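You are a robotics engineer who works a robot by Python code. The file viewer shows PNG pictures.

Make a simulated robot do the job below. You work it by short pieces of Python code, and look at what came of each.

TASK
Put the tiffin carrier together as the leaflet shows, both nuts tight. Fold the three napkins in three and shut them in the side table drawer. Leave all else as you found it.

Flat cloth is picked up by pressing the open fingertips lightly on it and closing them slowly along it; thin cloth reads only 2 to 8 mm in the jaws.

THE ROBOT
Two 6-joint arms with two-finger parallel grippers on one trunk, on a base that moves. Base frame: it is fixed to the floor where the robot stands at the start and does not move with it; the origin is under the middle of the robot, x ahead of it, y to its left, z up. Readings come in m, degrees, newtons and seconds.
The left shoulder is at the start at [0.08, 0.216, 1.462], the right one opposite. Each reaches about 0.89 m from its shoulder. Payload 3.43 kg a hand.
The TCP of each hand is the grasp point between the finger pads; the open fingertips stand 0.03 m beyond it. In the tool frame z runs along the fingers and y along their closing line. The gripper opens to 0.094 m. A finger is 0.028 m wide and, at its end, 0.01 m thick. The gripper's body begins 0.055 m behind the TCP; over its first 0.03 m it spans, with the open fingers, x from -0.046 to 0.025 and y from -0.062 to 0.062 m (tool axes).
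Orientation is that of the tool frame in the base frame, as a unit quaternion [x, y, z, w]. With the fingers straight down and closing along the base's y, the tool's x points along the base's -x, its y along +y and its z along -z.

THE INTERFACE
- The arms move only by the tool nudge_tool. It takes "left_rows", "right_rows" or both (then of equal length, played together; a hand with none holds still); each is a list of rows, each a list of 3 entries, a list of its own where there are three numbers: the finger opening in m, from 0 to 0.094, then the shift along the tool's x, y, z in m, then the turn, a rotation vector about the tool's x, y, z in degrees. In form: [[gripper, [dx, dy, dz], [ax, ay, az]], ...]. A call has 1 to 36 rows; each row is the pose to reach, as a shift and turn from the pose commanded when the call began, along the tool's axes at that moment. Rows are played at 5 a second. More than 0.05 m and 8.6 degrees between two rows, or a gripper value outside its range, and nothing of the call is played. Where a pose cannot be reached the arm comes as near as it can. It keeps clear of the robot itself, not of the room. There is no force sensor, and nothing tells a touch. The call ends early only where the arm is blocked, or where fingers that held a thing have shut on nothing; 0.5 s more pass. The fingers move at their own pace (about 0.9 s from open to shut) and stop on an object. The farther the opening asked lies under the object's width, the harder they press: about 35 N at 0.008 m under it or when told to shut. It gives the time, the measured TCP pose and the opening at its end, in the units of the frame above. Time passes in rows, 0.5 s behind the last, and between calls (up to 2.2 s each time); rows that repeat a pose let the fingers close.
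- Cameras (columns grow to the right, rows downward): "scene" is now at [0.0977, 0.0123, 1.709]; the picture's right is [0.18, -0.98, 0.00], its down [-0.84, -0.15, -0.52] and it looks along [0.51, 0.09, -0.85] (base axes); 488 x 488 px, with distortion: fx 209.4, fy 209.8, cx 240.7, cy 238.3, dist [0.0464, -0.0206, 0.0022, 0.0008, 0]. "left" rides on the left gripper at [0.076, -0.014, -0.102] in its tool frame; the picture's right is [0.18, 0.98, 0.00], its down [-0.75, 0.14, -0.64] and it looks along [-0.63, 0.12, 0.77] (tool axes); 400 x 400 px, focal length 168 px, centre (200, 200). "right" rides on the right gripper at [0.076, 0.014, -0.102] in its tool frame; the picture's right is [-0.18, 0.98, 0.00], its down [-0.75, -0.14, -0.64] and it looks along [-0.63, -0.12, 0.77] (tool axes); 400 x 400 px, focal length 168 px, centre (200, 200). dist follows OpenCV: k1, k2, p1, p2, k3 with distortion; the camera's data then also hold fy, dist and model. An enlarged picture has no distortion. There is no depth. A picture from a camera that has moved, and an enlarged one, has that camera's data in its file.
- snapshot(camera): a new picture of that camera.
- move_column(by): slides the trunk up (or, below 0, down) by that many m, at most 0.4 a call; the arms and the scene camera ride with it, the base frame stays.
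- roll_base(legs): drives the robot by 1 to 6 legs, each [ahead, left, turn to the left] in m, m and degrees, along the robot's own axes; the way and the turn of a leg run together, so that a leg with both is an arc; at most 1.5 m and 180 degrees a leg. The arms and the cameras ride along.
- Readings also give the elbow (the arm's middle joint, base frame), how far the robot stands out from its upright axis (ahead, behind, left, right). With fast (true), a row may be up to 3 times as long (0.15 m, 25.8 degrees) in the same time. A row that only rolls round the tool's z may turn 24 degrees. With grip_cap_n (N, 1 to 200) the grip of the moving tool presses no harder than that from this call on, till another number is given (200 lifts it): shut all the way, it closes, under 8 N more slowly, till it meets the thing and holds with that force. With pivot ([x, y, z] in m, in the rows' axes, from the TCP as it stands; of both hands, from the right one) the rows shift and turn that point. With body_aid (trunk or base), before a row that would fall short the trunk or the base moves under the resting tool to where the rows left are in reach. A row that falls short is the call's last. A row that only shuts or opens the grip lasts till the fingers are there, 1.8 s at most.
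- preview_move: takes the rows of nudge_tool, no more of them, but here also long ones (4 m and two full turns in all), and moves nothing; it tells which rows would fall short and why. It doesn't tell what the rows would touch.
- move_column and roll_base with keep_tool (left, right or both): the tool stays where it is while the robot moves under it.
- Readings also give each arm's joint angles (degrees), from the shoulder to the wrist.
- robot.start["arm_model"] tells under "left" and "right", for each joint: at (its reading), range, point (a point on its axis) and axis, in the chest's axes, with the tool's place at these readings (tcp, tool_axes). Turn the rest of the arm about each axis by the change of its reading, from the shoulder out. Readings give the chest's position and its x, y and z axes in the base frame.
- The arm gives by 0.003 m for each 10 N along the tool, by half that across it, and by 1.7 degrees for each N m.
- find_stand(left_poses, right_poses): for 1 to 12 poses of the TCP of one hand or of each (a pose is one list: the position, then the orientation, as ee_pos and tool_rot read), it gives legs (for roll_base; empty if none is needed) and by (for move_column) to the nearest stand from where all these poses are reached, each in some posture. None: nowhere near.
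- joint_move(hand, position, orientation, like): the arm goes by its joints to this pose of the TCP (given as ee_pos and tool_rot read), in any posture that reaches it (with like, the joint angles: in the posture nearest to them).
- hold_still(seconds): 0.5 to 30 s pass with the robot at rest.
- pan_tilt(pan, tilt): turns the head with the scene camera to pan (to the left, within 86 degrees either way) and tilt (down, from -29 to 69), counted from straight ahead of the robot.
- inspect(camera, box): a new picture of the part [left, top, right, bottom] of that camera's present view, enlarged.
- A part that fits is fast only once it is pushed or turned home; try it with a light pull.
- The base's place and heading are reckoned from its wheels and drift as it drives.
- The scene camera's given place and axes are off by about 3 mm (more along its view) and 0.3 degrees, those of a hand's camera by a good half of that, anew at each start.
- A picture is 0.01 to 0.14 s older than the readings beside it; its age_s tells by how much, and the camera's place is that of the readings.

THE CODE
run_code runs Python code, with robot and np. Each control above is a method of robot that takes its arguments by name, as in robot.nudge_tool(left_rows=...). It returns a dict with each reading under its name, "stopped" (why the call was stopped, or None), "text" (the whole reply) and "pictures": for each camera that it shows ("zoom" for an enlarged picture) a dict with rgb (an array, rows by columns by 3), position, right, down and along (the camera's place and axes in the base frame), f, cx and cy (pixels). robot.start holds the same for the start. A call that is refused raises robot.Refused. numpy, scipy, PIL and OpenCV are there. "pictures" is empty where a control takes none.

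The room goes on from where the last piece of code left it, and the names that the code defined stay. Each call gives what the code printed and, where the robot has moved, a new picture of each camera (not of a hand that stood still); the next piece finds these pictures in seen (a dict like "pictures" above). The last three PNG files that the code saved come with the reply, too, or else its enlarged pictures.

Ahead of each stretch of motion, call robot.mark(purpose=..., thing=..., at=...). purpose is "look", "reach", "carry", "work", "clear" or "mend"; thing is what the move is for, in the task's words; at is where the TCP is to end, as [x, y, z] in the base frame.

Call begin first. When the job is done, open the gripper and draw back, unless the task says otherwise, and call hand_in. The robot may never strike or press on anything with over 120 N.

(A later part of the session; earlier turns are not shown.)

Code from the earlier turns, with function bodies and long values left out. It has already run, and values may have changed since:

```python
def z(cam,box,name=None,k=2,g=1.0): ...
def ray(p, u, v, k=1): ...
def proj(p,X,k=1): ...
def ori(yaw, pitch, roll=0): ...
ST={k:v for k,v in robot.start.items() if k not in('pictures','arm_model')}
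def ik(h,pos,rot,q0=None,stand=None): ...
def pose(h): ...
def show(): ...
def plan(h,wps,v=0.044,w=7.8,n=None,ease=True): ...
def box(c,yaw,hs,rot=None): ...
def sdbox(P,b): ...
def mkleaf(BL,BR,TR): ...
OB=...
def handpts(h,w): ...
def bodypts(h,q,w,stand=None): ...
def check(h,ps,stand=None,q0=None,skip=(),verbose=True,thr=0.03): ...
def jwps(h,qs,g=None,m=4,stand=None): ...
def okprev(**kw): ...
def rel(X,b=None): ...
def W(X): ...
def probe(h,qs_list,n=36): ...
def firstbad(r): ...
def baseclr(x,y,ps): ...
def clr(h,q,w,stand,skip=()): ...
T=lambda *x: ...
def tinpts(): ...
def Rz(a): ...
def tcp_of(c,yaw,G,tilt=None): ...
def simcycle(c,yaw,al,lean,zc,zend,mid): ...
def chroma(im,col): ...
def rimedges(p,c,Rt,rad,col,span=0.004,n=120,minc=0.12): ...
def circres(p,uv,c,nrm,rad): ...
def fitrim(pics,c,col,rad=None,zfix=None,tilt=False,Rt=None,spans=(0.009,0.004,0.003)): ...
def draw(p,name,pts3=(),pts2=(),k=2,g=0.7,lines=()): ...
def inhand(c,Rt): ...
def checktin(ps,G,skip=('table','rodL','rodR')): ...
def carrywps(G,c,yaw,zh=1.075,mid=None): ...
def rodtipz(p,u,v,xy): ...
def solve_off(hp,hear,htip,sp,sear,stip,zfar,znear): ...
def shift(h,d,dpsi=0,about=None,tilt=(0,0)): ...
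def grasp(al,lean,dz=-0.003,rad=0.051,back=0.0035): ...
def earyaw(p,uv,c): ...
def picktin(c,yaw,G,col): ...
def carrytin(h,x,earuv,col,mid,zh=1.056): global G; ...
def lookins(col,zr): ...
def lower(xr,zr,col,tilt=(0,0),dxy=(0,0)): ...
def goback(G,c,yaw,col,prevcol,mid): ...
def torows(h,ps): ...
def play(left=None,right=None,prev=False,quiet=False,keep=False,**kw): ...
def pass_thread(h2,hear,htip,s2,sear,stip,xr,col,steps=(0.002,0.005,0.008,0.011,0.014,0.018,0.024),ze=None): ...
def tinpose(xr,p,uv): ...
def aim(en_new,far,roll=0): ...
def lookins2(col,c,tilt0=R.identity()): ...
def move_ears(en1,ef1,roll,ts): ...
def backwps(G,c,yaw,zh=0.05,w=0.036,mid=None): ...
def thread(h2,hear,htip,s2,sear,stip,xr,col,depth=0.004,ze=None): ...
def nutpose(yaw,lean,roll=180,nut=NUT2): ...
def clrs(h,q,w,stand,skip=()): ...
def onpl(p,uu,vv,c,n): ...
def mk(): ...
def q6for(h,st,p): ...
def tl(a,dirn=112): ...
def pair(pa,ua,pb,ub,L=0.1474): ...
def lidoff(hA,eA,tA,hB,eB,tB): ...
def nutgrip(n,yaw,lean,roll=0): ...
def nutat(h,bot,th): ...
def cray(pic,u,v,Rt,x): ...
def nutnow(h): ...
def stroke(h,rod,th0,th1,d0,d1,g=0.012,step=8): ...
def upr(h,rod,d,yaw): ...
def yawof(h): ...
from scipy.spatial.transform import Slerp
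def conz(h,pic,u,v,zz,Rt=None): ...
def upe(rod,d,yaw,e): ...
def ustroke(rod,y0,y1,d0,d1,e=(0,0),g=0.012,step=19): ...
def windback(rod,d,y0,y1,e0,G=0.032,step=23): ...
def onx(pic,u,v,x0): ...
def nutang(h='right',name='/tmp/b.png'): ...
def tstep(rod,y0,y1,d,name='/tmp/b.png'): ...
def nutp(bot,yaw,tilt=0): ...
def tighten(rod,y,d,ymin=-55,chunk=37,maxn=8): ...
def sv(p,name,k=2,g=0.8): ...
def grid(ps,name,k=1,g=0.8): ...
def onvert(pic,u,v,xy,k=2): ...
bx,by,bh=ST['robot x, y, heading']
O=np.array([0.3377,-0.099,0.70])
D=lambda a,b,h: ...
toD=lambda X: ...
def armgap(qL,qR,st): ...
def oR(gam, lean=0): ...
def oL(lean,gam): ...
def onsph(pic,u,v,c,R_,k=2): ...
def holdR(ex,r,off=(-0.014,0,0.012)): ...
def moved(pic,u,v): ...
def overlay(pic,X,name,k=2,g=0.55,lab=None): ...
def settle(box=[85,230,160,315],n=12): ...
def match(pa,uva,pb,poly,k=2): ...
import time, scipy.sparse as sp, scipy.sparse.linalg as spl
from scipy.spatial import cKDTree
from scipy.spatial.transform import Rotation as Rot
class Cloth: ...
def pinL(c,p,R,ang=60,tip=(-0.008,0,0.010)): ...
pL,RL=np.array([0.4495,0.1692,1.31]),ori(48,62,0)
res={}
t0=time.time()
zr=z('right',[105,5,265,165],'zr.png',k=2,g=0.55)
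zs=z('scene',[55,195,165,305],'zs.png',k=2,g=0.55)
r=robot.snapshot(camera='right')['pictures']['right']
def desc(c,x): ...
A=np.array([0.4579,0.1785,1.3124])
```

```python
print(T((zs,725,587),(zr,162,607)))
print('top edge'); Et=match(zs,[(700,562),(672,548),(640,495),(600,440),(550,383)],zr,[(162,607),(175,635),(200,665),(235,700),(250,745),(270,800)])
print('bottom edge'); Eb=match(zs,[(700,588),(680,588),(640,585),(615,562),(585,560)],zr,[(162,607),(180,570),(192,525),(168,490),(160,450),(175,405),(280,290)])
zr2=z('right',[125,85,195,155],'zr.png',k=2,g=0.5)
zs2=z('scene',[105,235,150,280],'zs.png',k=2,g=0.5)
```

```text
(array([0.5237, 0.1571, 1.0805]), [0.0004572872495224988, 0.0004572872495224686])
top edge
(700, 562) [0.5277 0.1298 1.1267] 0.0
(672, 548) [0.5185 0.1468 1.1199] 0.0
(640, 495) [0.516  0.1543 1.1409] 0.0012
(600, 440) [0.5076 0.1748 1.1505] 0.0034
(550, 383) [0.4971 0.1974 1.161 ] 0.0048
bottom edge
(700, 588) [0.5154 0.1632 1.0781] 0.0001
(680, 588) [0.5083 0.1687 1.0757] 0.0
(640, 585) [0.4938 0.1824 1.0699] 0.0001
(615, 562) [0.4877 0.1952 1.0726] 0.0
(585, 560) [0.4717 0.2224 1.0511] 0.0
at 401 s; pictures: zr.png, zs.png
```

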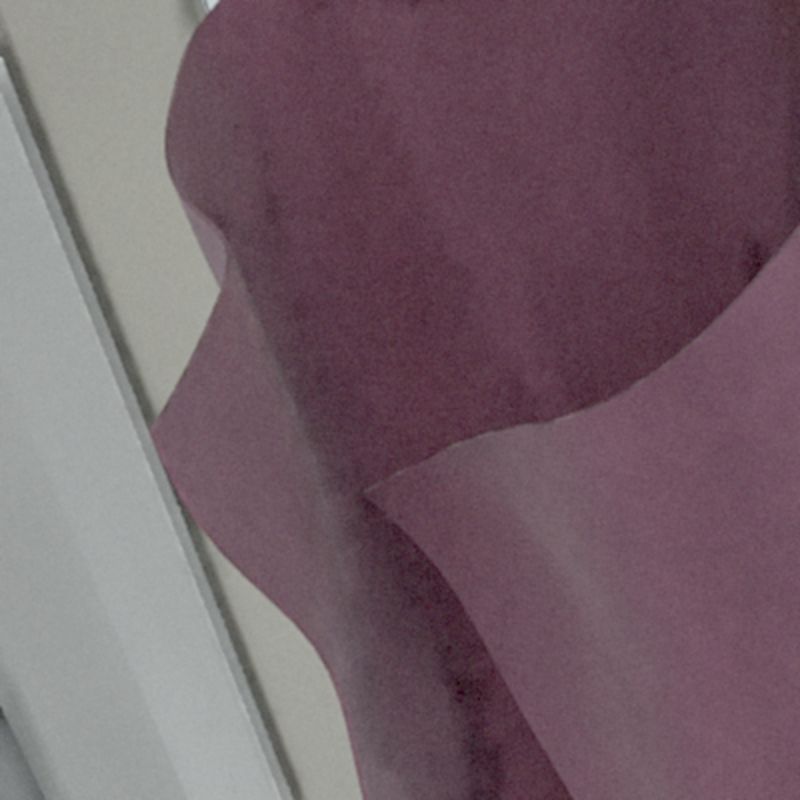

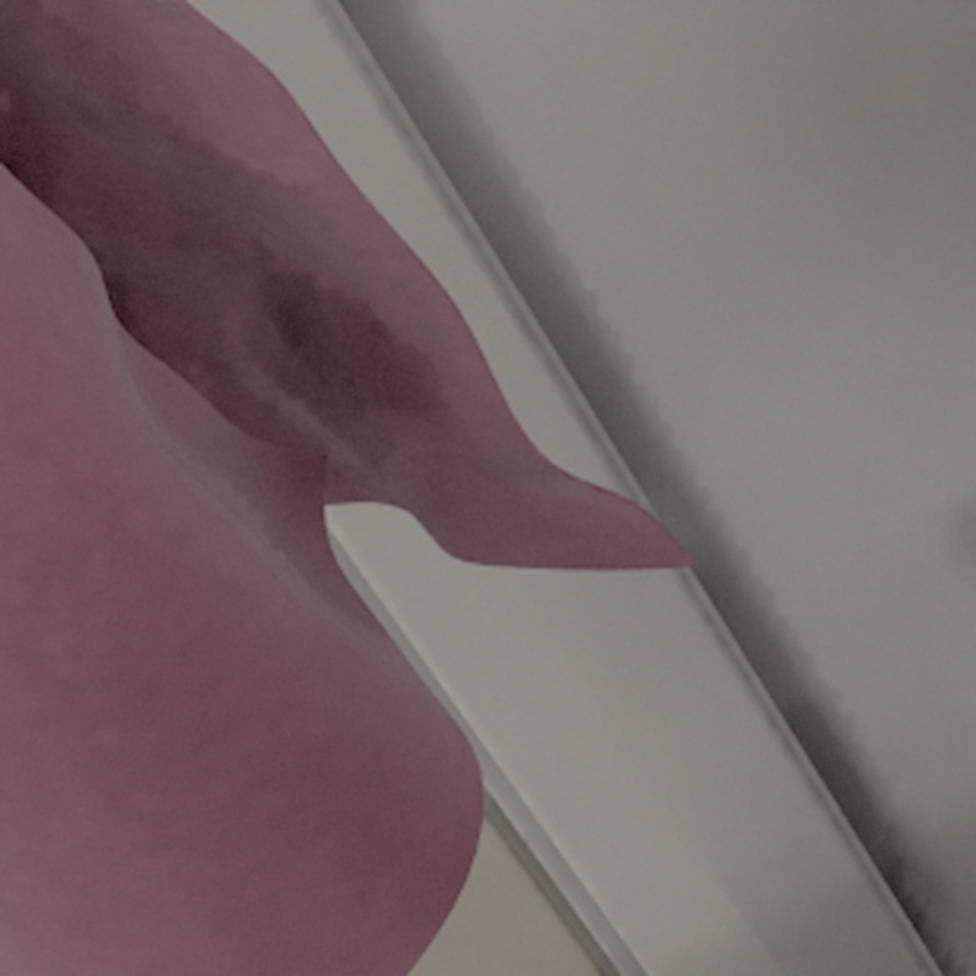

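```python
def ax(R): M=R.as_matrix(); return 'x',np.round(toD(O+M[:,0])-toD(O),2),'y',np.round(toD(O+M[:,1])-toD(O),2),'z',np.round(toD(O+M[:,2])-toD(O),2)
print('oR(35,-15)',ax(oR(35,-15))); print('oR(15,0)',ax(oR(15,0))); print('oR(0,20)',ax(oR(0,20)))
print('oL(35,15)',ax(oL(35,15))); print('oL(0,0)',ax(oL(0,0)))
print(ik('right',np.array([0.53,0.10,1.12]),ori(140,100,0)))
print(OB)
print(ST.keys())
```

```text
oR(35,-15) ('x', array([-0.15, -0.82, -0.55]), 'y', array([-0.97, -0.  ,  0.26]), 'z', array([-0.21,  0.57, -0.79]))
oR(15,0) ('x', array([ 0.  , -0.97, -0.26]), 'y', array([-1., -0.,  0.]), 'z', array([-0.  ,  0.26, -0.97]))
oR(0,20) ('x', array([ 0., -1.,  0.]), 'y', array([-0.94, -0.  , -0.34]), 'z', array([ 0.34,  0.  , -0.94]))
oL(35,15) ('x', array([ 0.15, -0.97, -0.21]), 'y', array([-0.82, -0.  , -0.57]), 'z', array([ 0.55,  0.26, -0.79]))
oL(0,0) ('x', array([ 0., -1.,  0.]), 'y', array([-1., -0.,  0.]), 'z', array([ 0.,  0., -1.]))
(array([-18.4367,   1.4665,   0.    , 107.1592,  76.7865, -29.1017, -69.5162]), 7.228269509995396e-13)
{'table': (array([0.979, 0.149, 0.805]), array([[ 0.994 , -0.1097,  0.    ],
       [ 0.1097,  0.994 ,  0.    ],
       [ 0.    ,  0.    ,  1.    ]]), array([0.425, 0.277, 0.014])), 'leaf': (array([0.8678, 0.1546, 0.9535]), array([[ 0.8497, -0.1975,  0.4889],
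       [ 0.1712,  0.9803,  0.0985],
       [-0.4987,  0.    ,  0.8668]]), array([0.003 , 0.2114, 0.1517])), 'counter': (array([ 1.252, -1.513,  0.45 ]), array([[ 0.9934, -0.1149,  0.    ],
       [ 0.1149,  0.9934,  0.    ],
       [ 0.    ,  0.    ,  1.    ]]), array([0.315, 1.   , 0.45 ])), 'wallB': (array([1.5, 0.2, 1.2]), array([[ 0.994 , -0.1097,  0.    ],
       [ 0.1097,  0.994 ,  0.    ],
       [ 0.    ,  0.    ,  1.    ]]), array([0.1, 3. , 1.2])), 'wallL': (array([0.9 , 0.53, 1.2 ]), array([[ 0.994 , -0.1097,  0.    ],
       [ 0.1097,  0.994 ,  0.    ],
       [ 0.    ,  0.    ,  1.    ]]), array([3. , 0.1, 1.2])), 'rodR': (array([0.658, 0.063, 0.926]), array([[1., 0., 0.],
       [0., 1., 0.],
       [0., 0., 1.]]), array([0.013, 0.013, 0.108])), 'rodL': (array([0.6594, 0.2115, 0.926 ]), array([[1., 0., 0.],
       [0., 1., 0.],
       [0., 0., 1.]]), array([0.013, 0.013, 0.108])), 'teal': (array([1.105, 0.175, 0.85 ]), array([[1., 0., 0.],
       [0., 1., 0.],
       [0., 0., 1.]]), array([0.06 , 0.08 , 0.032])), 'orange': (array([1.08 , 0.345, 0.85 ]), array([[1., 0., 0.],
       [0., 1., 0.],
       [0., 0., 1.]]), array([0.06 , 0.085, 0.032])), 'stack': (array([0.6586, 0.136 , 0.915 ]), array([[1., 0., 0.],
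       [0., 1., 0.],
       [0., 0., 1.]]), array([0.05 , 0.05 , 0.097])), 'strut': (array([0.93, 0.15, 0.9 ]), array([[ 0.9803, -0.1977,  0.    ],
       [ 0.1977,  0.9803,  0.    ],
       [ 0.    ,  0.    ,  1.    ]]), array([0.05, 0.14, 0.08])), 'handle': (array([0.6586, 0.136 , 1.04  ]), array([[ 0., -1.,  0.],
       [ 1.,  0.,  0.],
       [ 0.,  0.,  1.]]), array([0.034, 0.006, 0.026])), 'lever': (array([0.27 , 0.315, 1.03 ]), array([[ 0.9945, -0.1045,  0.    ],
       [ 0.1045,  0.9945,  0.    ],
       [ 0.    ,  0.    ,  1.    ]]), array([0.085, 0.04 , 0.02 ])), 'dfront': (array([0.3036, 0.0803, 0.74  ]), array([[ 0.9938, -0.1109,  0.    ],
       [ 0.1109,  0.9938,  0.    ],
       [ 0.    ,  0.    ,  1.    ]]), array([0.014, 0.205, 0.052])), 'dnear': (array([ 0.4576, -0.0916,  0.73  ]), array([[ 0.9938, -0.1109,  0.    ],
       [ 0.1109,  0.9938,  0.    ],
       [ 0.    ,  0.    ,  1.    ]]), array([0.12 , 0.006, 0.04 ])), 'dfar': (array([0.4159, 0.282 , 0.73  ]), array([[ 0.9938, -0.1109,  0.    ],
       [ 0.1109,  0.9938,  0.    ],
       [ 0.    ,  0.    ,  1.    ]]), array([0.12 , 0.006, 0.04 ])), 'dbar': (array([0.2581, 0.0732, 0.731 ]), array([[ 0.9938, -0.1109,  0.    ],
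       [ 0.1109,  0.9938,  0.    ],
       [ 0.    ,  0.    ,  1.    ]]), array([0.01 , 0.09 , 0.009]))}
dict_keys(['stopped', 'text', 't', 'left_ee_pos', 'left_tool_rot', 'left_gripper_width', 'left_joint angles', 'left_elbow', 'right_ee_pos', 'right_tool_rot', 'right_gripper_width', 'right_joint angles', 'right_elbow', 'trunk travel left (down, up)', 'robot x, y, heading', 'stands out', 'chest position', 'chest axes', 'head pan, tilt', 'right hand out of reach, approached as far as the arm can', "right joints allow a turn about the tool's z of", 'stopped in leg 1', 'cut short', "left joints allow a turn about the tool's z of", 'taken'])
at 401 s; pictures: none, as the robot has not moved
```

```python
def chk(h,ps,thr=0.04,skip=(),**k):
    o=check(h,ps,thr=thr,skip=skip,**k); return o[0]
B1=np.array([0.5237,0.156,1.0805+0.08])
rG=ori(140,100,0)
pG=B1-rG.apply([0.008,0,0.006])+rG.apply([0,-0.004,0])
print(rG.as_matrix().T, pG)
pPre=pG-rG.apply([0,0,0.05])
psL=plan('left',[(np.array([0.45,0.17,1.39]),ori(48,62,0),0.0)],n=7)
psR=plan('right',[(pPre,rG,0.04)],n=7)
qL=chk('left',psL); qR=chk('right',psR)
print(ik('right',pG,rG), armgap(qL[-1],qR[-1],(bx,by,bh,1.379)))
print(play(left=psL,right=psR,prev=True))
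```

```text
[[-0.133   0.1116 -0.9848]
 [-0.6428 -0.766  -0.    ]
 [-0.7544  0.633   0.1736]] [0.5319 0.1544 1.1673]
left 7 rows, ik err 0.0 q end [   5.   52.    0.  113.   45. -108.  -11.] min [   5.   42.    0.  113.   44. -108.  -17.] max [   5.   52.    0.  116.   45. -102.  -11.] step 2.0
   near: {}
right 7 rows, ik err 0.0 q end [-11.   5.   0. 111.  72. -37. -61.] min [-19. -12.   0. 111.  49. -37. -61.] max [-11.   5.   0. 127.  72. -36. -43.] step 5.0
   near: {('hand', 'rodR'): (0.0, 5), ('hand', 'stack'): (0.033, 6), ('hand', 'handle'): (0.029, 6)}
(array([-15.4329,  11.1125,   0.    , 103.9149,  69.1872, -33.6587, -59.321 ]), 9.819301959017567e-09) 0.202
7 rows: every row is in reach
{'stopped': None, 'text': 'every row is in reach', 'every row is in reach': '', 'pictures': {}}
at 404 s; pictures: scene
```

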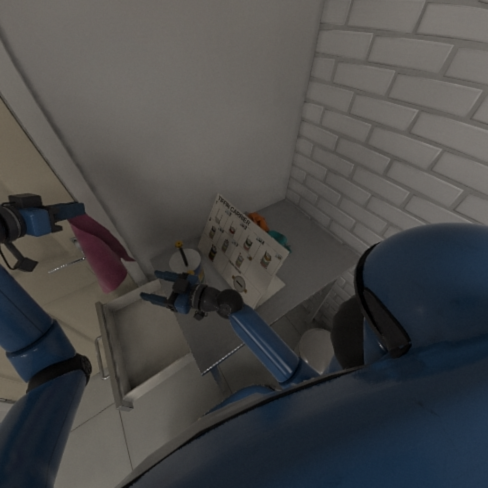

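```python
dL=np.array([-0.02,-0.02,0.115])
B1=np.array([0.5237,0.156,1.0805])+dL
rG=ori(140,98,0)
pG=B1-rG.apply([0.008,0,0.006])+rG.apply([0,-0.004,0])
pPre=pG-rG.apply([0,0,0.05])
psL=plan('left',[(np.array([0.45,0.17,1.31])+dL,ori(48,62,0),0.0)],n=8)
psR=plan('right',[(np.array([0.558,0.035,1.165]),ori(139,93,0),0.05),(pPre,rG,0.04)],n=8)
qL=chk('left',psL,0.06); qR=chk('right',psR,0.06)
print(pG,ik('right',pG,rG), armgap(qL[-1],qR[-1],(bx,by,bh,1.379)))
print(okprev(left=psL,right=psR))
```

```text
left 8 rows, ik err 0.0 q end [   8.   57.    0.  114.   49. -113.   -7.] min [   5.   42.    0.  114.   44. -113.  -17.] max [   8.   57.    0.  116.   49. -103.   -7.] step 2.0
   near: {}
right 8 rows, ik err 0.0 q end [-15.   5.   0. 119.  56. -39. -44.] min [-20. -13.   0. 119.  46. -40. -44.] max [-15.   5.   0. 129.  56. -37. -38.] step 3.0
   near: {('hand', 'rodR'): (0.048, 7)}
[0.5117 0.1345 1.2026] (array([-19.0145,  11.7994,   0.    , 111.1806,  52.5056, -36.0845, -42.2277]), 6.607594833210859e-10) 0.197
8 rows: every row is in reach
True
at 406 s; pictures: scene
```

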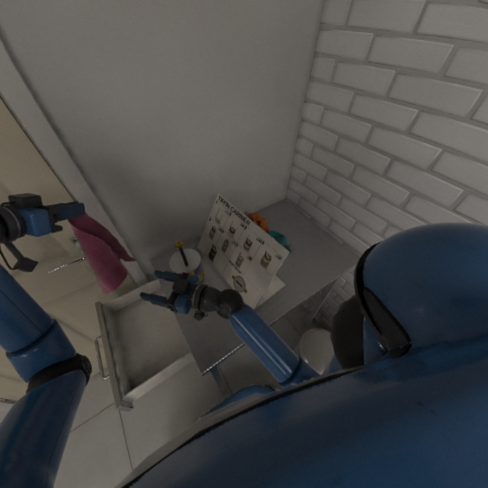

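```python
robot.mark(purpose='reach',thing='second corner of the pink napkin',at=[float(v) for v in pG])
r=play(left=psL,right=psR)
```

```text
left 8 rows; off mm [0.7 0.2 0.2] deg [ 0.05  0.25 -0.12] w 0.0062
right 8 rows; off mm [0.1 1.  0.5] deg [-0.03 -0.13 -0.14] w 0.0413
at 408 s; pictures: scene, right, left
```

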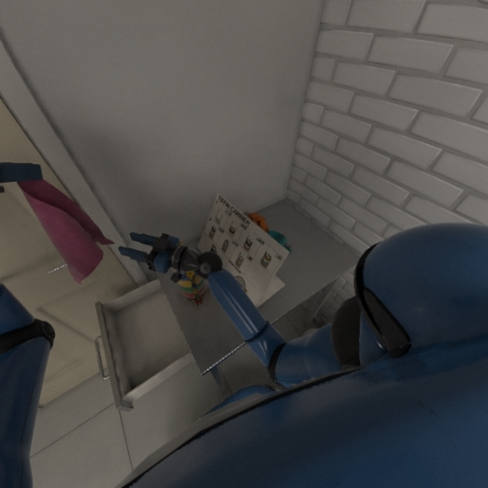

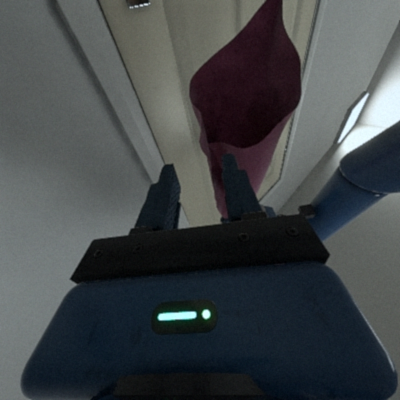

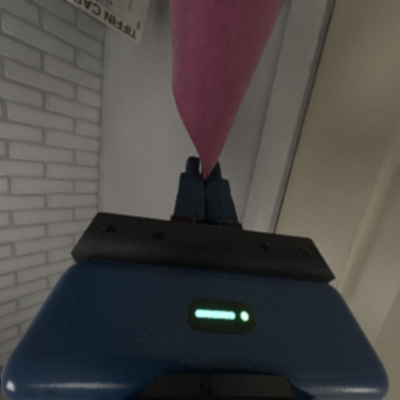

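```python
zr=z('right',[120,60,280,220],'zr.png',k=2,g=0.5)
zs=z('scene',[60,175,180,295],'zs.png',k=2,g=0.5)
print(proj(zr,B1,2),proj(zs,B1,2))
```

```text
[[425.8481 456.5159]] [[449.7568 567.9332]]
at 410 s; pictures: zr.png, zs.png
```

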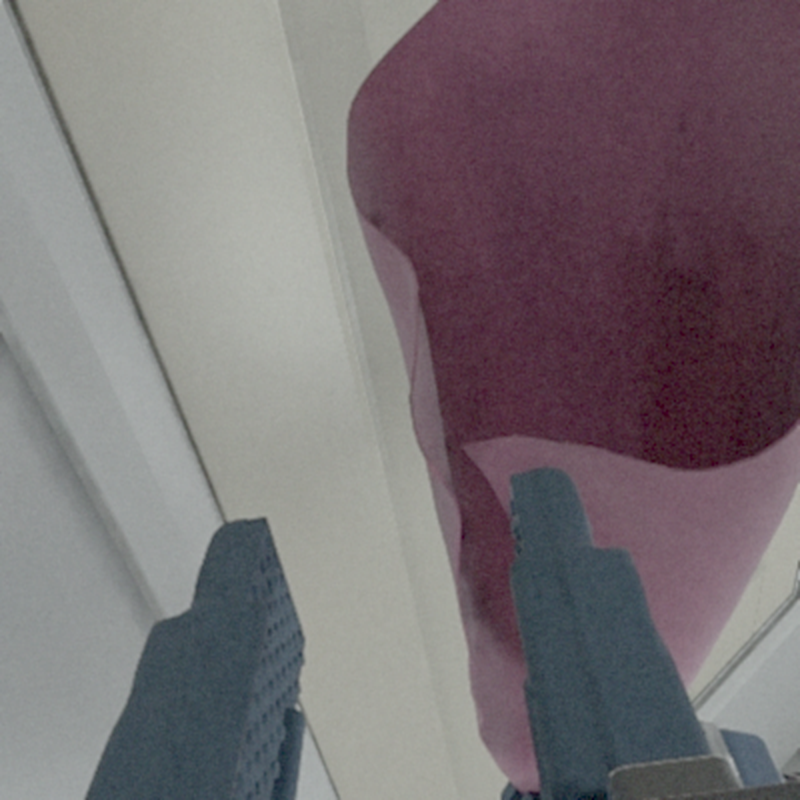

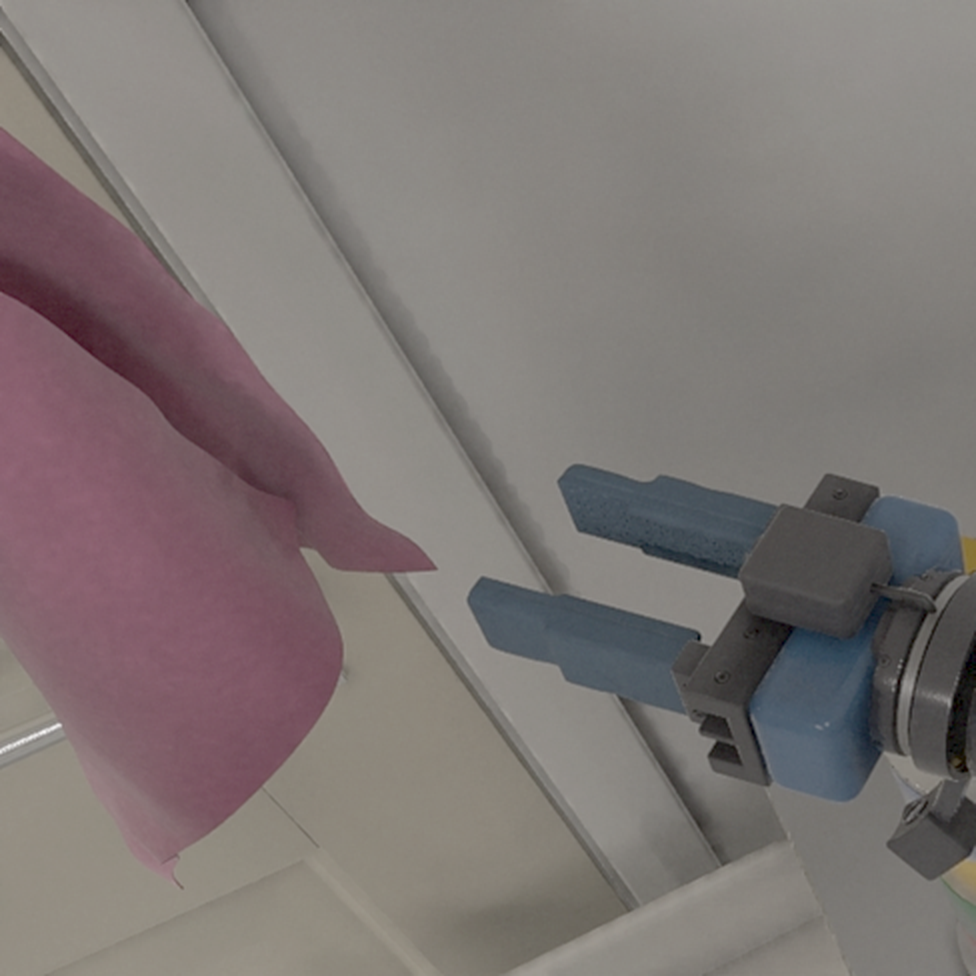

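```python
X=match(zs,[(437,569)],zr,[(370,220),(415,270),(420,380),(428,460),(462,535)])[0]
p,R=pose('right'); print('corner in tool',R.inv().apply(X-p))
Bm=0.5*(X+B1)
pG=Bm-rG.apply([0.007,0,0.005])
psR=plan('right',[(pG,rG,0.04)],n=3)+[(pG,rG,0.0)]
robot.mark(purpose='reach',thing='second corner of the pink napkin',at=[float(v) for v in pG])
r=play(right=psR)
print(ST['right_gripper_width'])
```

```text
(437, 569) [0.4994 0.1391 1.194 ] 0.0
corner in tool [0.0105 0.0054 0.0604]
right 4 rows; off mm [-0.5 -1.2 -0.4] deg [-0.03 -0.13 -0.14] w 0.0016
0.0016
at 411 s; pictures: scene, right
```

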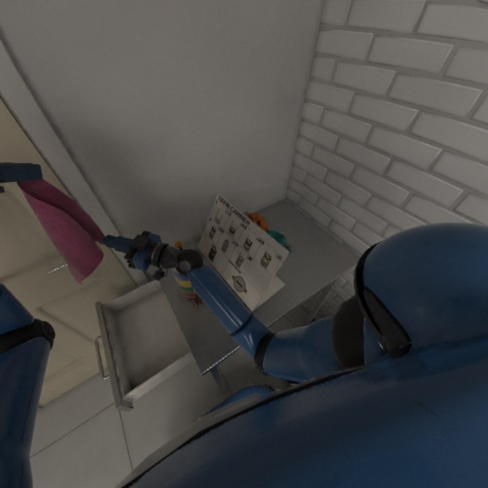

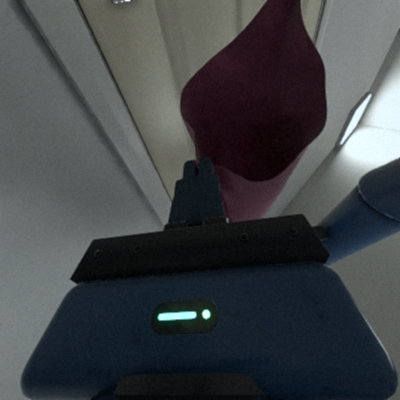

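```python
r=robot.snapshot(camera='right'); print(r.get('right_gripper_width'))
zr=z('right',[160,110,240,190],'zr.png',k=2,g=0.45)
zs=z('scene',[75,205,145,275],'zs.png',k=2,g=0.5)
```

```text
None
at 414 s; pictures: zr.png, zs.png
```

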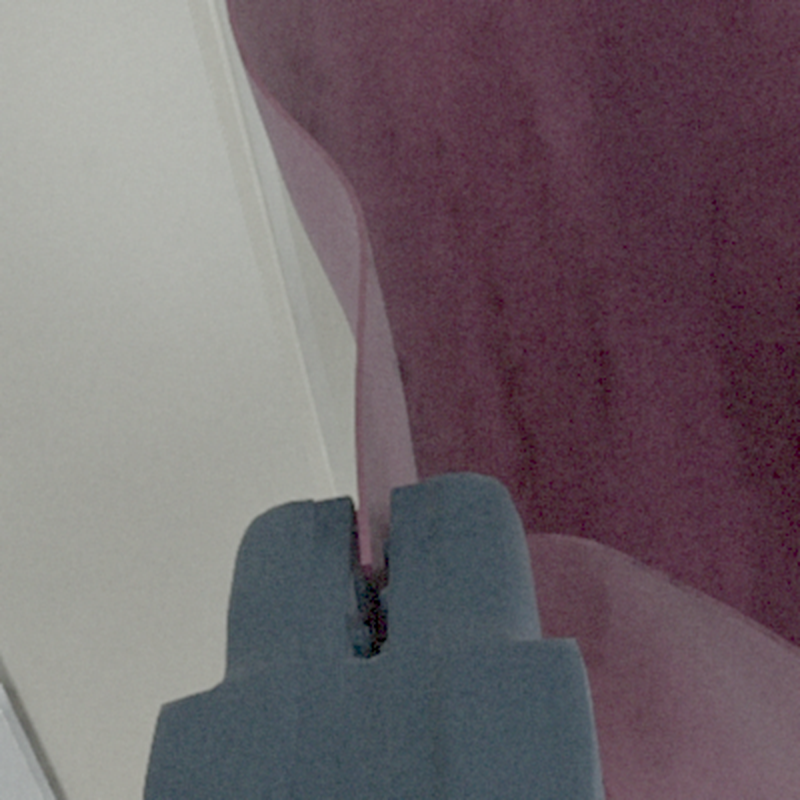

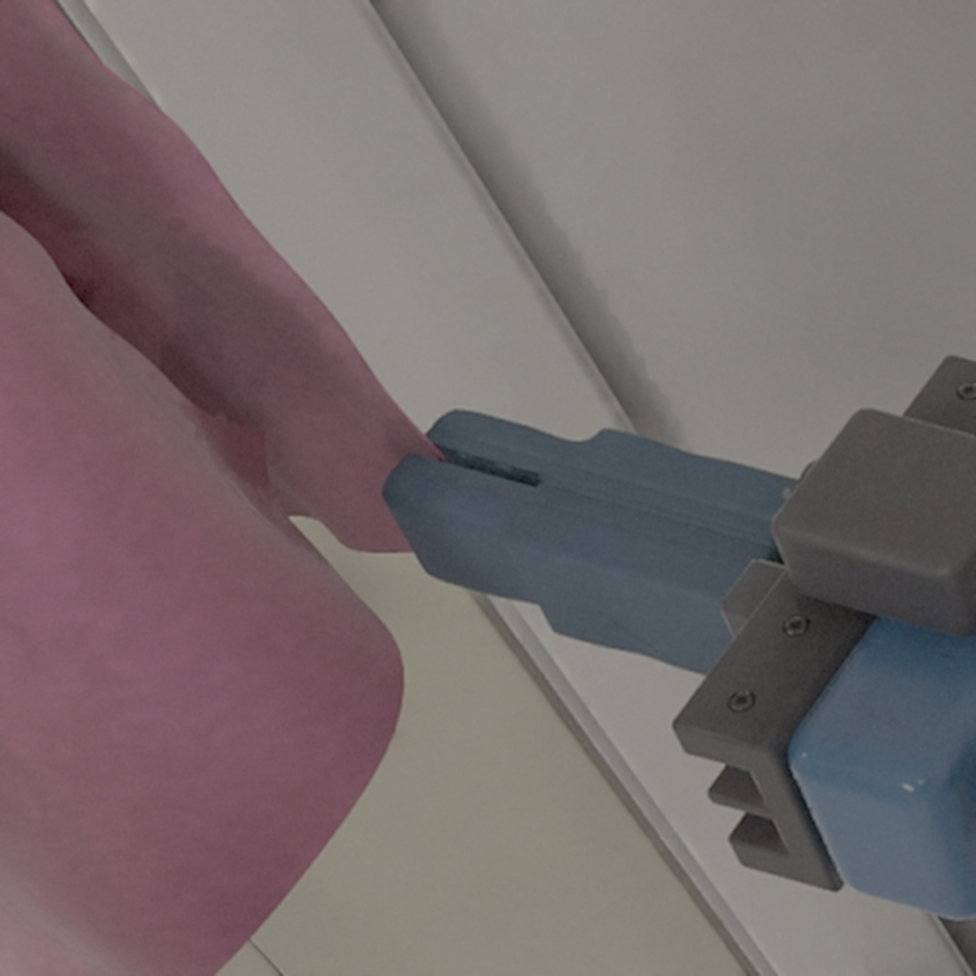

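```python
def pinR(c,p,R,ang=22,tip=(0.008,0,0.008)):
    # corner B1; edge to C at ang from z toward +x, edge to A at 90-ang toward -x
    eC=np.array([np.sin(np.radians(ang)),0,np.cos(np.radians(ang))]); eA=np.array([-np.cos(np.radians(ang)),0,np.sin(np.radians(ang))])
    idx=np.array([c.B1,c.B1+1,c.B1-c.N]); P=np.array(tip)+np.array([[0,0,0],eC*c.h,eA*c.h])
    return idx,p+R.apply(P)
def fl(c,x,i,j):
    d=x[i]-x[j]; return f"{np.round(x[i],3)} yaw {np.degrees(np.arctan2(d[1],d[0]))%360:.0f} el {np.degrees(np.arcsin(d[2]/np.linalg.norm(d))):.0f}"
c=Cloth(N=15,Lg=0.013,ks=30000.,dc=0.011)
pL0,RL0=pose('left'); pR0,RR0=pose('right')
idx,P,x=pinL(c,pL0,RL0); x=x+np.array([0.743,-0.669,0])*(3*(c.uv[:,0]-c.uv[:,1])**2)[:,None]*0.4
x=c.relax(x,[(idx,P)],steps=500,reg=2.); print(desc(c,x))
x0c=c.relax(x,[(idx,P),pinR(c,pR0,RR0)],steps=400,reg=2.); print(desc(c,x0c))
for nm,pH,rH in [('a',np.array([0.47,0.06,1.12]),oR(0,-50)),('b',np.array([0.47,0.06,1.12]),oR(10,-35)),('c',np.array([0.47,0.06,1.10]),ori(80,20,0)),('d',np.array([0.47,0.06,1.12]),oR(-10,-60))]:
    print(nm,[np.round(ik('right',pH,rH,stand=(bx,by,bh,zc))[0]) for zc in (1.38,1.5)],[round(ik('right',pH,rH,stand=(bx,by,bh,zc))[1],5) for zc in (1.38,1.5)])
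```

```text
B1 [ 0.056 -0.064 -0.223] points yaw -64 el 23; B2 [ 0.059 -0.075 -0.223] points yaw -45 el 24; C [-0.029  0.032 -0.349]
 B1 [ 0.06  -0.021 -0.234] points yaw -44 el 13; B2 [ 0.071 -0.026 -0.226] points yaw 17 el 20; C [-0.027  0.023 -0.349]
a [array([ -20.,   29.,    0.,   99.,   49., -103.,   40.]), array([-20.,  22.,   0.,  88.,  47., -91.,  26.])] [0.0, 0.0]
b [array([ -26.,   30.,    0.,  106.,   28., -108.,   42.]), array([-26.,  21.,   0.,  97.,  27., -92.,  33.])] [0.0, 0.0]
c [array([ -42.,   34.,    0.,   97.,  -19., -115.,   44.]), array([ -42.,   27.,    0.,   87.,  -17., -102.,   50.])] [0.0137, 0.0]
d [array([ -17.,   31.,    0.,   90.,   63., -103.,   34.]), array([-17.,  26.,   0.,  76.,  61., -94.,  17.])] [0.0, 0.0]
at 414 s; pictures: none, as the robot has not moved
```

```python
def swap(c,x,pH,rH,off,rL1,n=24):
    sl=Slerp([0,1],Rot.concatenate([RR0,rH])); sL=Slerp([0,1],Rot.concatenate([RL0,rL1]))
    tipR=np.array([0.008,0,0.008]);tipL=np.array([-0.008,0,0.01])
    d0=(pL0+RL0.apply(tipL))-(pR0+RR0.apply(tipR)); d1=np.array(off)
    mid=np.array([-0.19,0.08,0.0])
    for t in np.linspace(0,1,n+1)[1:]:
        pr=pR0+(pH-pR0)*t; Rr=sl(t)
        d=(1-t)**2*d0+2*t*(1-t)*(2*mid-0.5*(d0+d1))+t*t*d1
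        Rl=sL(t); pl=pr+Rr.apply(tipR)+d-Rl.apply(tipL)
        idx,P,_=pinL(c,pl,Rl)
        x=c.relax(x,[(idx,P),pinR(c,pr,Rr)],steps=40,reg=3.)
    xh=x
    x=c.relax(x,[pinR(c,pH,rH)],steps=600,reg=2.)
    return xh,x
pH=np.array([0.47,0.06,1.12]); out={}
for nm,rH in [('a',oR(0,-50)),('b',oR(10,-35)),('d',oR(-10,-60)),('e',Rz(-25)*oR(0,-50) )]:
    xh,x=swap(c,x0c,pH,rH,(-0.085,0.03,-0.205),ori(48,80,0)); out[nm]=x
    print(nm,'A',fl(c,x,c.A,c.A+2),'| C',fl(c,x,c.C,c.C-2*c.N),'| B2',np.round(x[c.B2],3))
```

```text
a A [0.378 0.038 0.904] yaw 207 el 24 | C [0.39  0.065 0.888] yaw 118 el 16 | B2 [0.492 0.091 0.771]
b A [ 0.423 -0.005  0.905] yaw 241 el 24 | C [0.392 0.032 0.878] yaw 160 el 15 | B2 [0.475 0.12  0.771]
d A [0.405 0.023 0.901] yaw 263 el 19 | C [0.425 0.075 0.892] yaw 74 el 14 | B2 [0.485 0.066 0.773]
e A [0.379 0.071 0.904] yaw 200 el 24 | C [0.4   0.088 0.886] yaw 89 el 13 | B2 [0.503 0.081 0.771]
at 414 s; pictures: none, as the robot has not moved
```

```python
def swap_rows(pH,rH,off,rL1,n=20,mid=(-0.19,0.06,0.0)):
    sl=Slerp([0,1],Rot.concatenate([RR0,rH])); sL=Slerp([0,1],Rot.concatenate([RL0,rL1]))
    tipR=np.array([0.008,0,0.008]);tipL=np.array([-0.008,0,0.01])
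    d0=(pL0+RL0.apply(tipL))-(pR0+RR0.apply(tipR)); d1=np.array(off); mid=np.array(mid)
    pl_,pr_=[],[]; ds=[]
    for s in np.linspace(0,1,n+1)[1:]:
        t=0.6*s+0.4*(3*s*s-2*s**3)
        pr=pR0+(pH-pR0)*t; Rr=sl(t)
        d=(1-t)**2*d0+2*t*(1-t)*(2*mid-0.5*(d0+d1))+t*t*d1
        if np.linalg.norm(d)>0.225: d*=max(0.225,np.linalg.norm(d0)-0.1*t)/np.linalg.norm(d) if np.linalg.norm(d)>max(0.225,np.linalg.norm(d0)-0.1*t) else 1
        Rl=sL(t); pl=pr+Rr.apply(tipR)+d-Rl.apply(tipL); ds.append(np.linalg.norm(d))
        pl_.append((pl,Rl,0.0)); pr_.append((pr,Rr,0.0))
    print('dist',np.round([np.linalg.norm(d0)]+ds,3))
    return pl_,pr_
pH=np.array([0.49,0.07,1.13]); rH=oR(5,-45)
psL,psR=swap_rows(pH,rH,(-0.08,0.0,-0.2),ori(50,68,0))
print([round(np.linalg.norm(b[0]-a[0]),3) for a,b in zip(psL,psL[1:])])
qL=chk('left',psL,0.07); qR=chk('right',psR,0.07)
st=(bx,by,bh,1.379)
print([armgap(a,b,st) for a,b in zip(qL,qR)])
print(okprev(left=psL,right=psR)); print(psL[-1][0])
```

```text
dist [0.242 0.232 0.221 0.213 0.206 0.201 0.198 0.197 0.197 0.198 0.199 0.2   0.2   0.2   0.2   0.2   0.201 0.203 0.206 0.21  0.215]
[np.float64(0.029), np.float64(0.031), np.float64(0.032), np.float64(0.033), np.float64(0.033), np.float64(0.033), np.float64(0.032), np.float64(0.032), np.float64(0.031), np.float64(0.031), np.float64(0.03), np.float64(0.03), np.float64(0.03), np.float64(0.03), np.float64(0.029), np.float64(0.028), np.float64(0.027), np.float64(0.025), np.float64(0.022)]
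left 20 rows, ik err 0.0 q end [ 18.  -7.   0. 100.  64. -64. -75.] min [  10.   -7.    0.  100.   51. -111.  -75.] max [ 26.  54.   0. 114.  64. -64. -10.] step 4.0
   near: {('hand', 'dfront'): (0.068, 19)}
right 20 rows, ik err 0.0 q end [ -20.   30.    0.  104.   43. -106.   41.] min [ -21.   12.    0.  104.   30. -106.  -36.] max [-20.  30.   0. 118.  47. -37.  41.] step 6.0
   near: {}
[0.169, 0.156, 0.146, 0.139, 0.135, 0.136, 0.139, 0.143, 0.146, 0.148, 0.151, 0.151, 0.144, 0.138, 0.134, 0.133, 0.135, 0.139, 0.142, 0.146]
20 rows: every row is in reach
True
[0.3968 0.0527 0.9202]
at 416 s; pictures: scene
```

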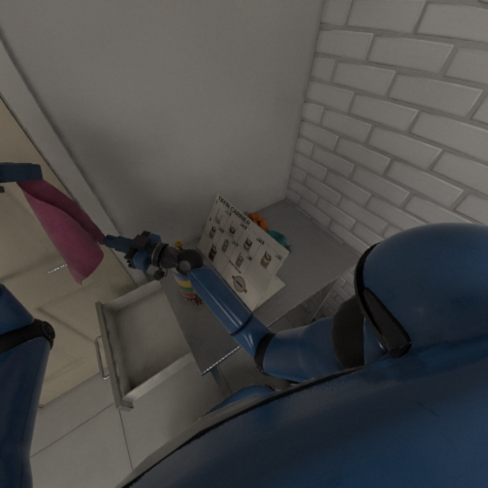

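```python
robot.mark(purpose='work',thing='pink napkin: spread it between the hands',at=[float(v) for v in psL[-1][0]])
r=play(left=psL,right=psR)
show()
```

```text
left 20 rows; off mm [1.5 1.5 8. ] deg [ 1.04 -1.35  0.25] w 0.0062
right 20 rows; off mm [ -0.9  -1.5 -10.8] deg [-0.88 -1.72  0.48] w 0.0016
left [0.3983 0.0542 0.9282] z [ 0.601  0.719 -0.347] y [-0.769  0.639 -0.006] w 0.0062 q [17.6, -7.0, 0.0, 100.9, 65.1, -63.9, -74.5] elb [0.387, -0.393, 1.015]
right [0.4891 0.0685 1.1192] z [-0.688 -0.008 -0.725] y [-0.723 -0.074  0.687] w 0.0016 q [-20.2, 29.6, 0.0, 102.5, 41.8, -106.9, 40.4] elb [0.732, -0.17, 1.083]
base [0.6034, -0.4556, 92.9] chest [0.6034, -0.4547, 1.3793] out [0.58, 0.36, 0.38, 0.33] t 420.8
at 421 s; pictures: scene, right, left
```

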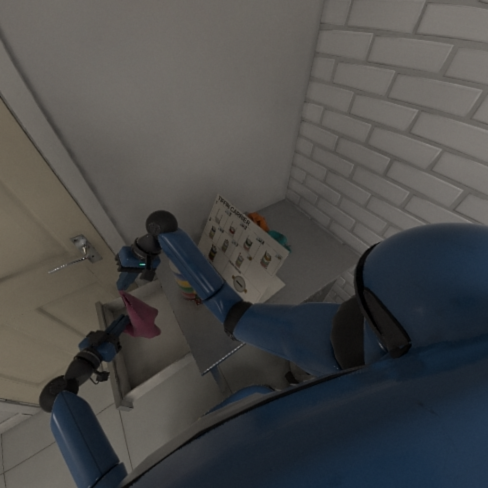

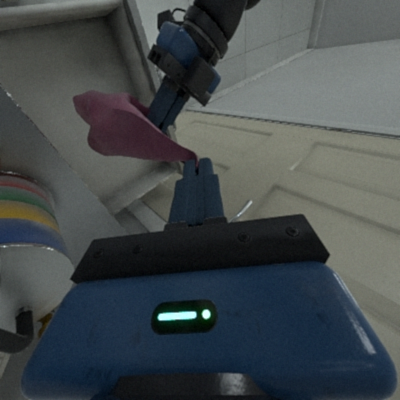

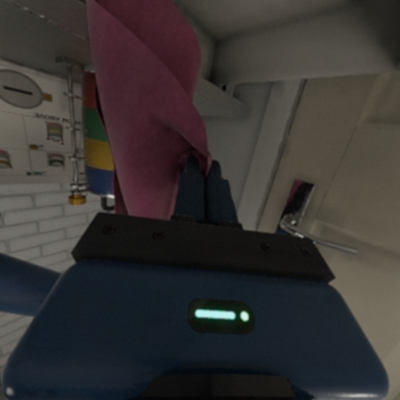

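```python
pl,Rl=psL[-1][0],psL[-1][1]
p1=pl+np.array([0.008,0.002,0.03])
p2=p1-Rl.apply([0,0,0.075])+np.array([0,0,-0.025])
ps=[(p1,Rl,0.0),(p1,Rl,0.05)]+[(p1+(p2-p1)*t,Rl,0.05) for t in (0.3,0.7,1.0)]
chk('left',ps,0.06)
robot.mark(purpose='clear',thing='pink napkin: free the corner to grip it anew',at=[float(v) for v in p2])
r=play(left=ps,right=[(pH,rH,0.0)]*5)
show()
```

```text
left 5 rows, ik err 0.0 q end [ 28. -12.   0. 111.  65. -76. -74.] min [ 16. -12.   0. 106.  61. -76. -74.] max [ 28.  -7.   0. 111.  65. -65. -69.] step 5.0
   near: {}
left 5 rows; off mm [ 0.9 -1.  -6.4] deg [-1.13  1.43 -0.05] w 0.0503
right 5 rows; off mm [ 1.7  1.8 10.7] deg [ 0.73  1.79 -0.2 ] w 0.0016
left [0.361  0.0004 0.9469] z [ 0.587  0.702 -0.403] y [-0.765  0.644  0.006] w 0.0503 q [27.9, -11.8, 0.0, 110.7, 62.7, -76.3, -74.1] elb [0.404, -0.418, 1.017]
right [0.4917 0.0718 1.1407] z [-0.731  0.02  -0.682] y [-0.681 -0.086  0.728] w 0.0016 q [-19.0, 29.9, 0.0, 104.7, 44.2, -105.7, 41.3] elb [0.736, -0.167, 1.084]
base [0.6034, -0.4555, 92.9] chest [0.6035, -0.4545, 1.3793] out [0.58, 0.36, 0.41, 0.33] t 422.7
at 423 s; pictures: scene, right, left
```

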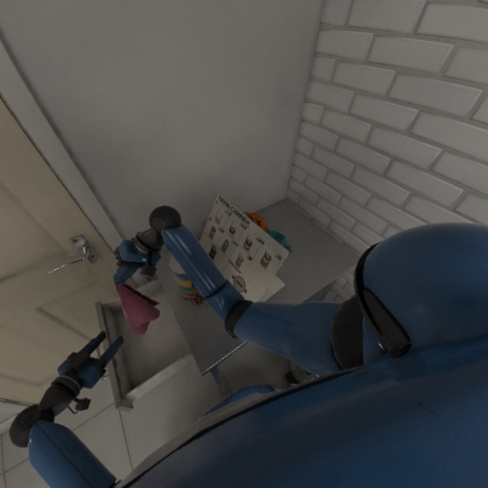

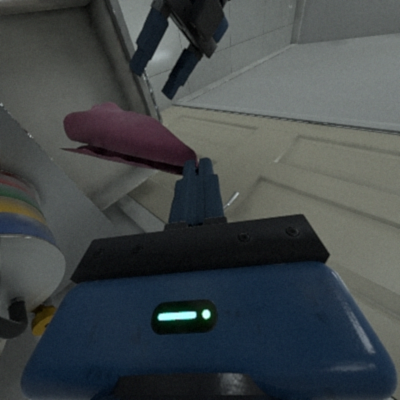

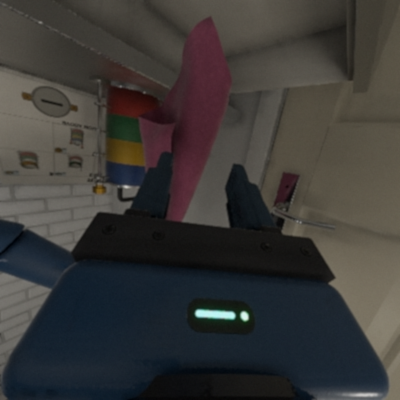

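```python
zl=z('left',[90,10,290,210],'zl.png',k=2,g=0.55)
zr=z('right',[50,60,210,220],'zr.png',k=2,g=0.55)
zs=z('scene',[95,265,175,345],'zs.png',k=2,g=0.55)
```

```text
at 426 s; pictures: zl.png, zr.png, zs.png
```

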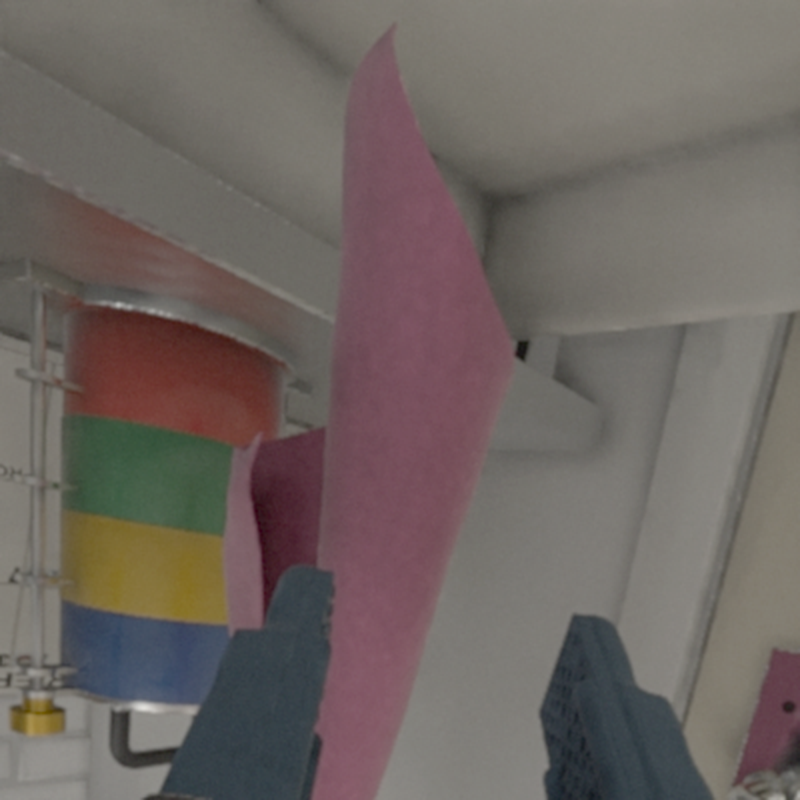

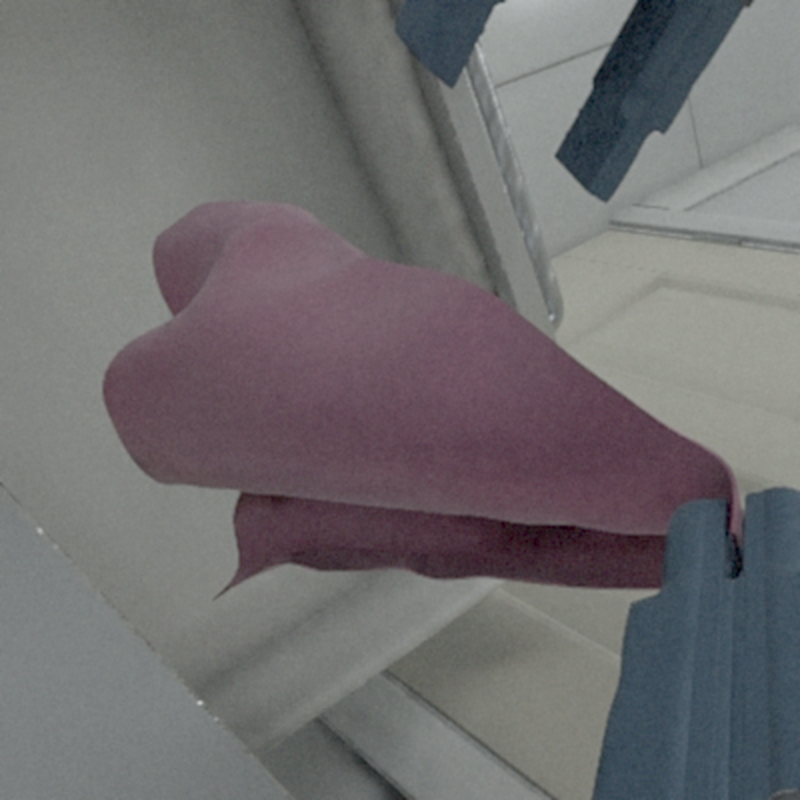

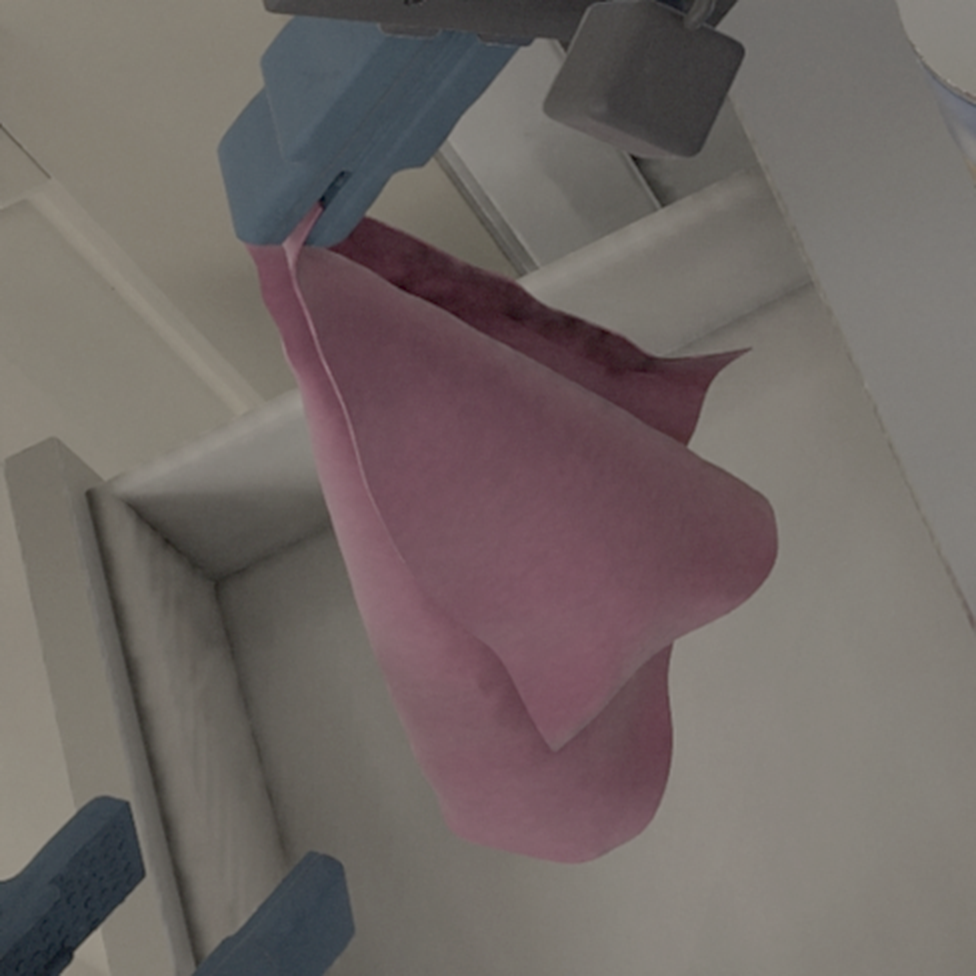

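```python
print('A s-r',T((zs,750,348),(zr,215,598)))
print('A s-l',T((zs,750,348),(zl,260,433)))
print('bottom s-l',T((zs,560,860),(zl,394,22)))
print('C via r'); match(zs,[(555,750)],zr,[(178,312),(215,260),(228,232),(290,207),(320,222),(365,258),(490,290),(600,380)])
print('C via l'); match(zs,[(555,750)],zl,[(394,22),(348,95),(325,430),(318,560)]); match(zs,[(555,750)],zl,[(394,22),(430,150),(515,350),(440,600)])
p,R=pose('right'); print(p,R.as_matrix().T)
sv(robot.snapshot(camera='left')['pictures']['left'],'l.png',2,0.55)
```

```text
A s-r (array([0.5191, 0.1566, 0.8645]), [0.0036905808835062267, 0.003690580883506261])
A s-l (array([0.538 , 0.1198, 0.8863]), [0.02157776235802547, 0.021577762358025197])
bottom s-l (array([0.4276, 0.0429, 0.8034]), [0.007024339255841541, 0.007024339255841438])
C via r
(555, 750) [0.4508 0.038  0.893 ] 0.0001
C via l
(555, 750) [0.4474 0.0453 0.8793] 0.0002
(555, 750) [0.4331 0.0753 0.8218] 0.0
[0.4917 0.0718 1.1407] [[ 0.044  -0.9961 -0.0761]
 [-0.6806 -0.0856  0.7276]
 [-0.7313  0.0198 -0.6817]]
at 427 s; pictures: l.png
```

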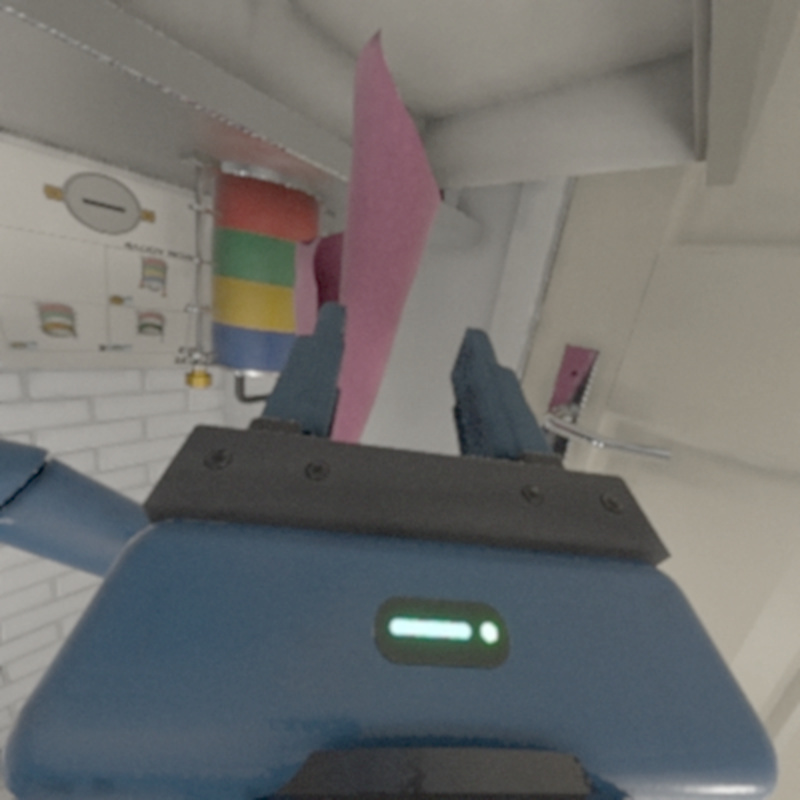

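```python
print('C s-l',T((zs,555,750),(zl,260,433)))
print('C bottom edge'); match(zs,[(600,705),(670,642),(740,602),(775,550)],zl,[(260,433),(245,450),(232,447)])
hold=p+R.apply([0.008,0,0.008]); print(hold)
def onsph(pic,u,v,cn,rad,k=2):
    o,d=ray(pic,u,v,k); d=d/np.linalg.norm(d); b=d@(o-cn); q=b*b-((o-cn)@(o-cn)-rad*rad)
    return [o+d*(-b+s*np.sqrt(max(q,0))) for s in (-1,1)]
for rad in (0.235,0.245):
    print(rad,'A',onsph(zs,750,348,hold,rad)[1],onsph(zr,215,598,hold,rad)[1],'C',onsph(zs,555,750,hold,rad)[1],onsph(zl,260,433,hold,rad))
```

```text
C s-l (array([0.4538, 0.0335, 0.8926]), [0.004786583160926177, 0.0047865831609263595])
C bottom edge
(600, 705) [0.4663 0.0427 0.8902] 0.004
(670, 642) [0.4858 0.0563 0.8861] 0.002
(740, 602) [0.5059 0.0593 0.8892] 0.0
(775, 550) [0.5184 0.0716 0.8874] 0.0
[0.4862 0.064  1.1346]
0.235 A [0.5298 0.1254 0.912 ] [0.5218 0.1338 0.9131] C [0.4537 0.0321 0.9041] [array([0.4659, 0.038 , 0.8886]), array([0.4659, 0.038 , 0.8886])]
0.245 A [0.5285 0.1314 0.9029] [0.5205 0.1382 0.9037] C [0.451  0.0376 0.8936] [array([0.4659, 0.038 , 0.8886]), array([0.4659, 0.038 , 0.8886])]
at 427 s; pictures: none, as the robot has not moved
```

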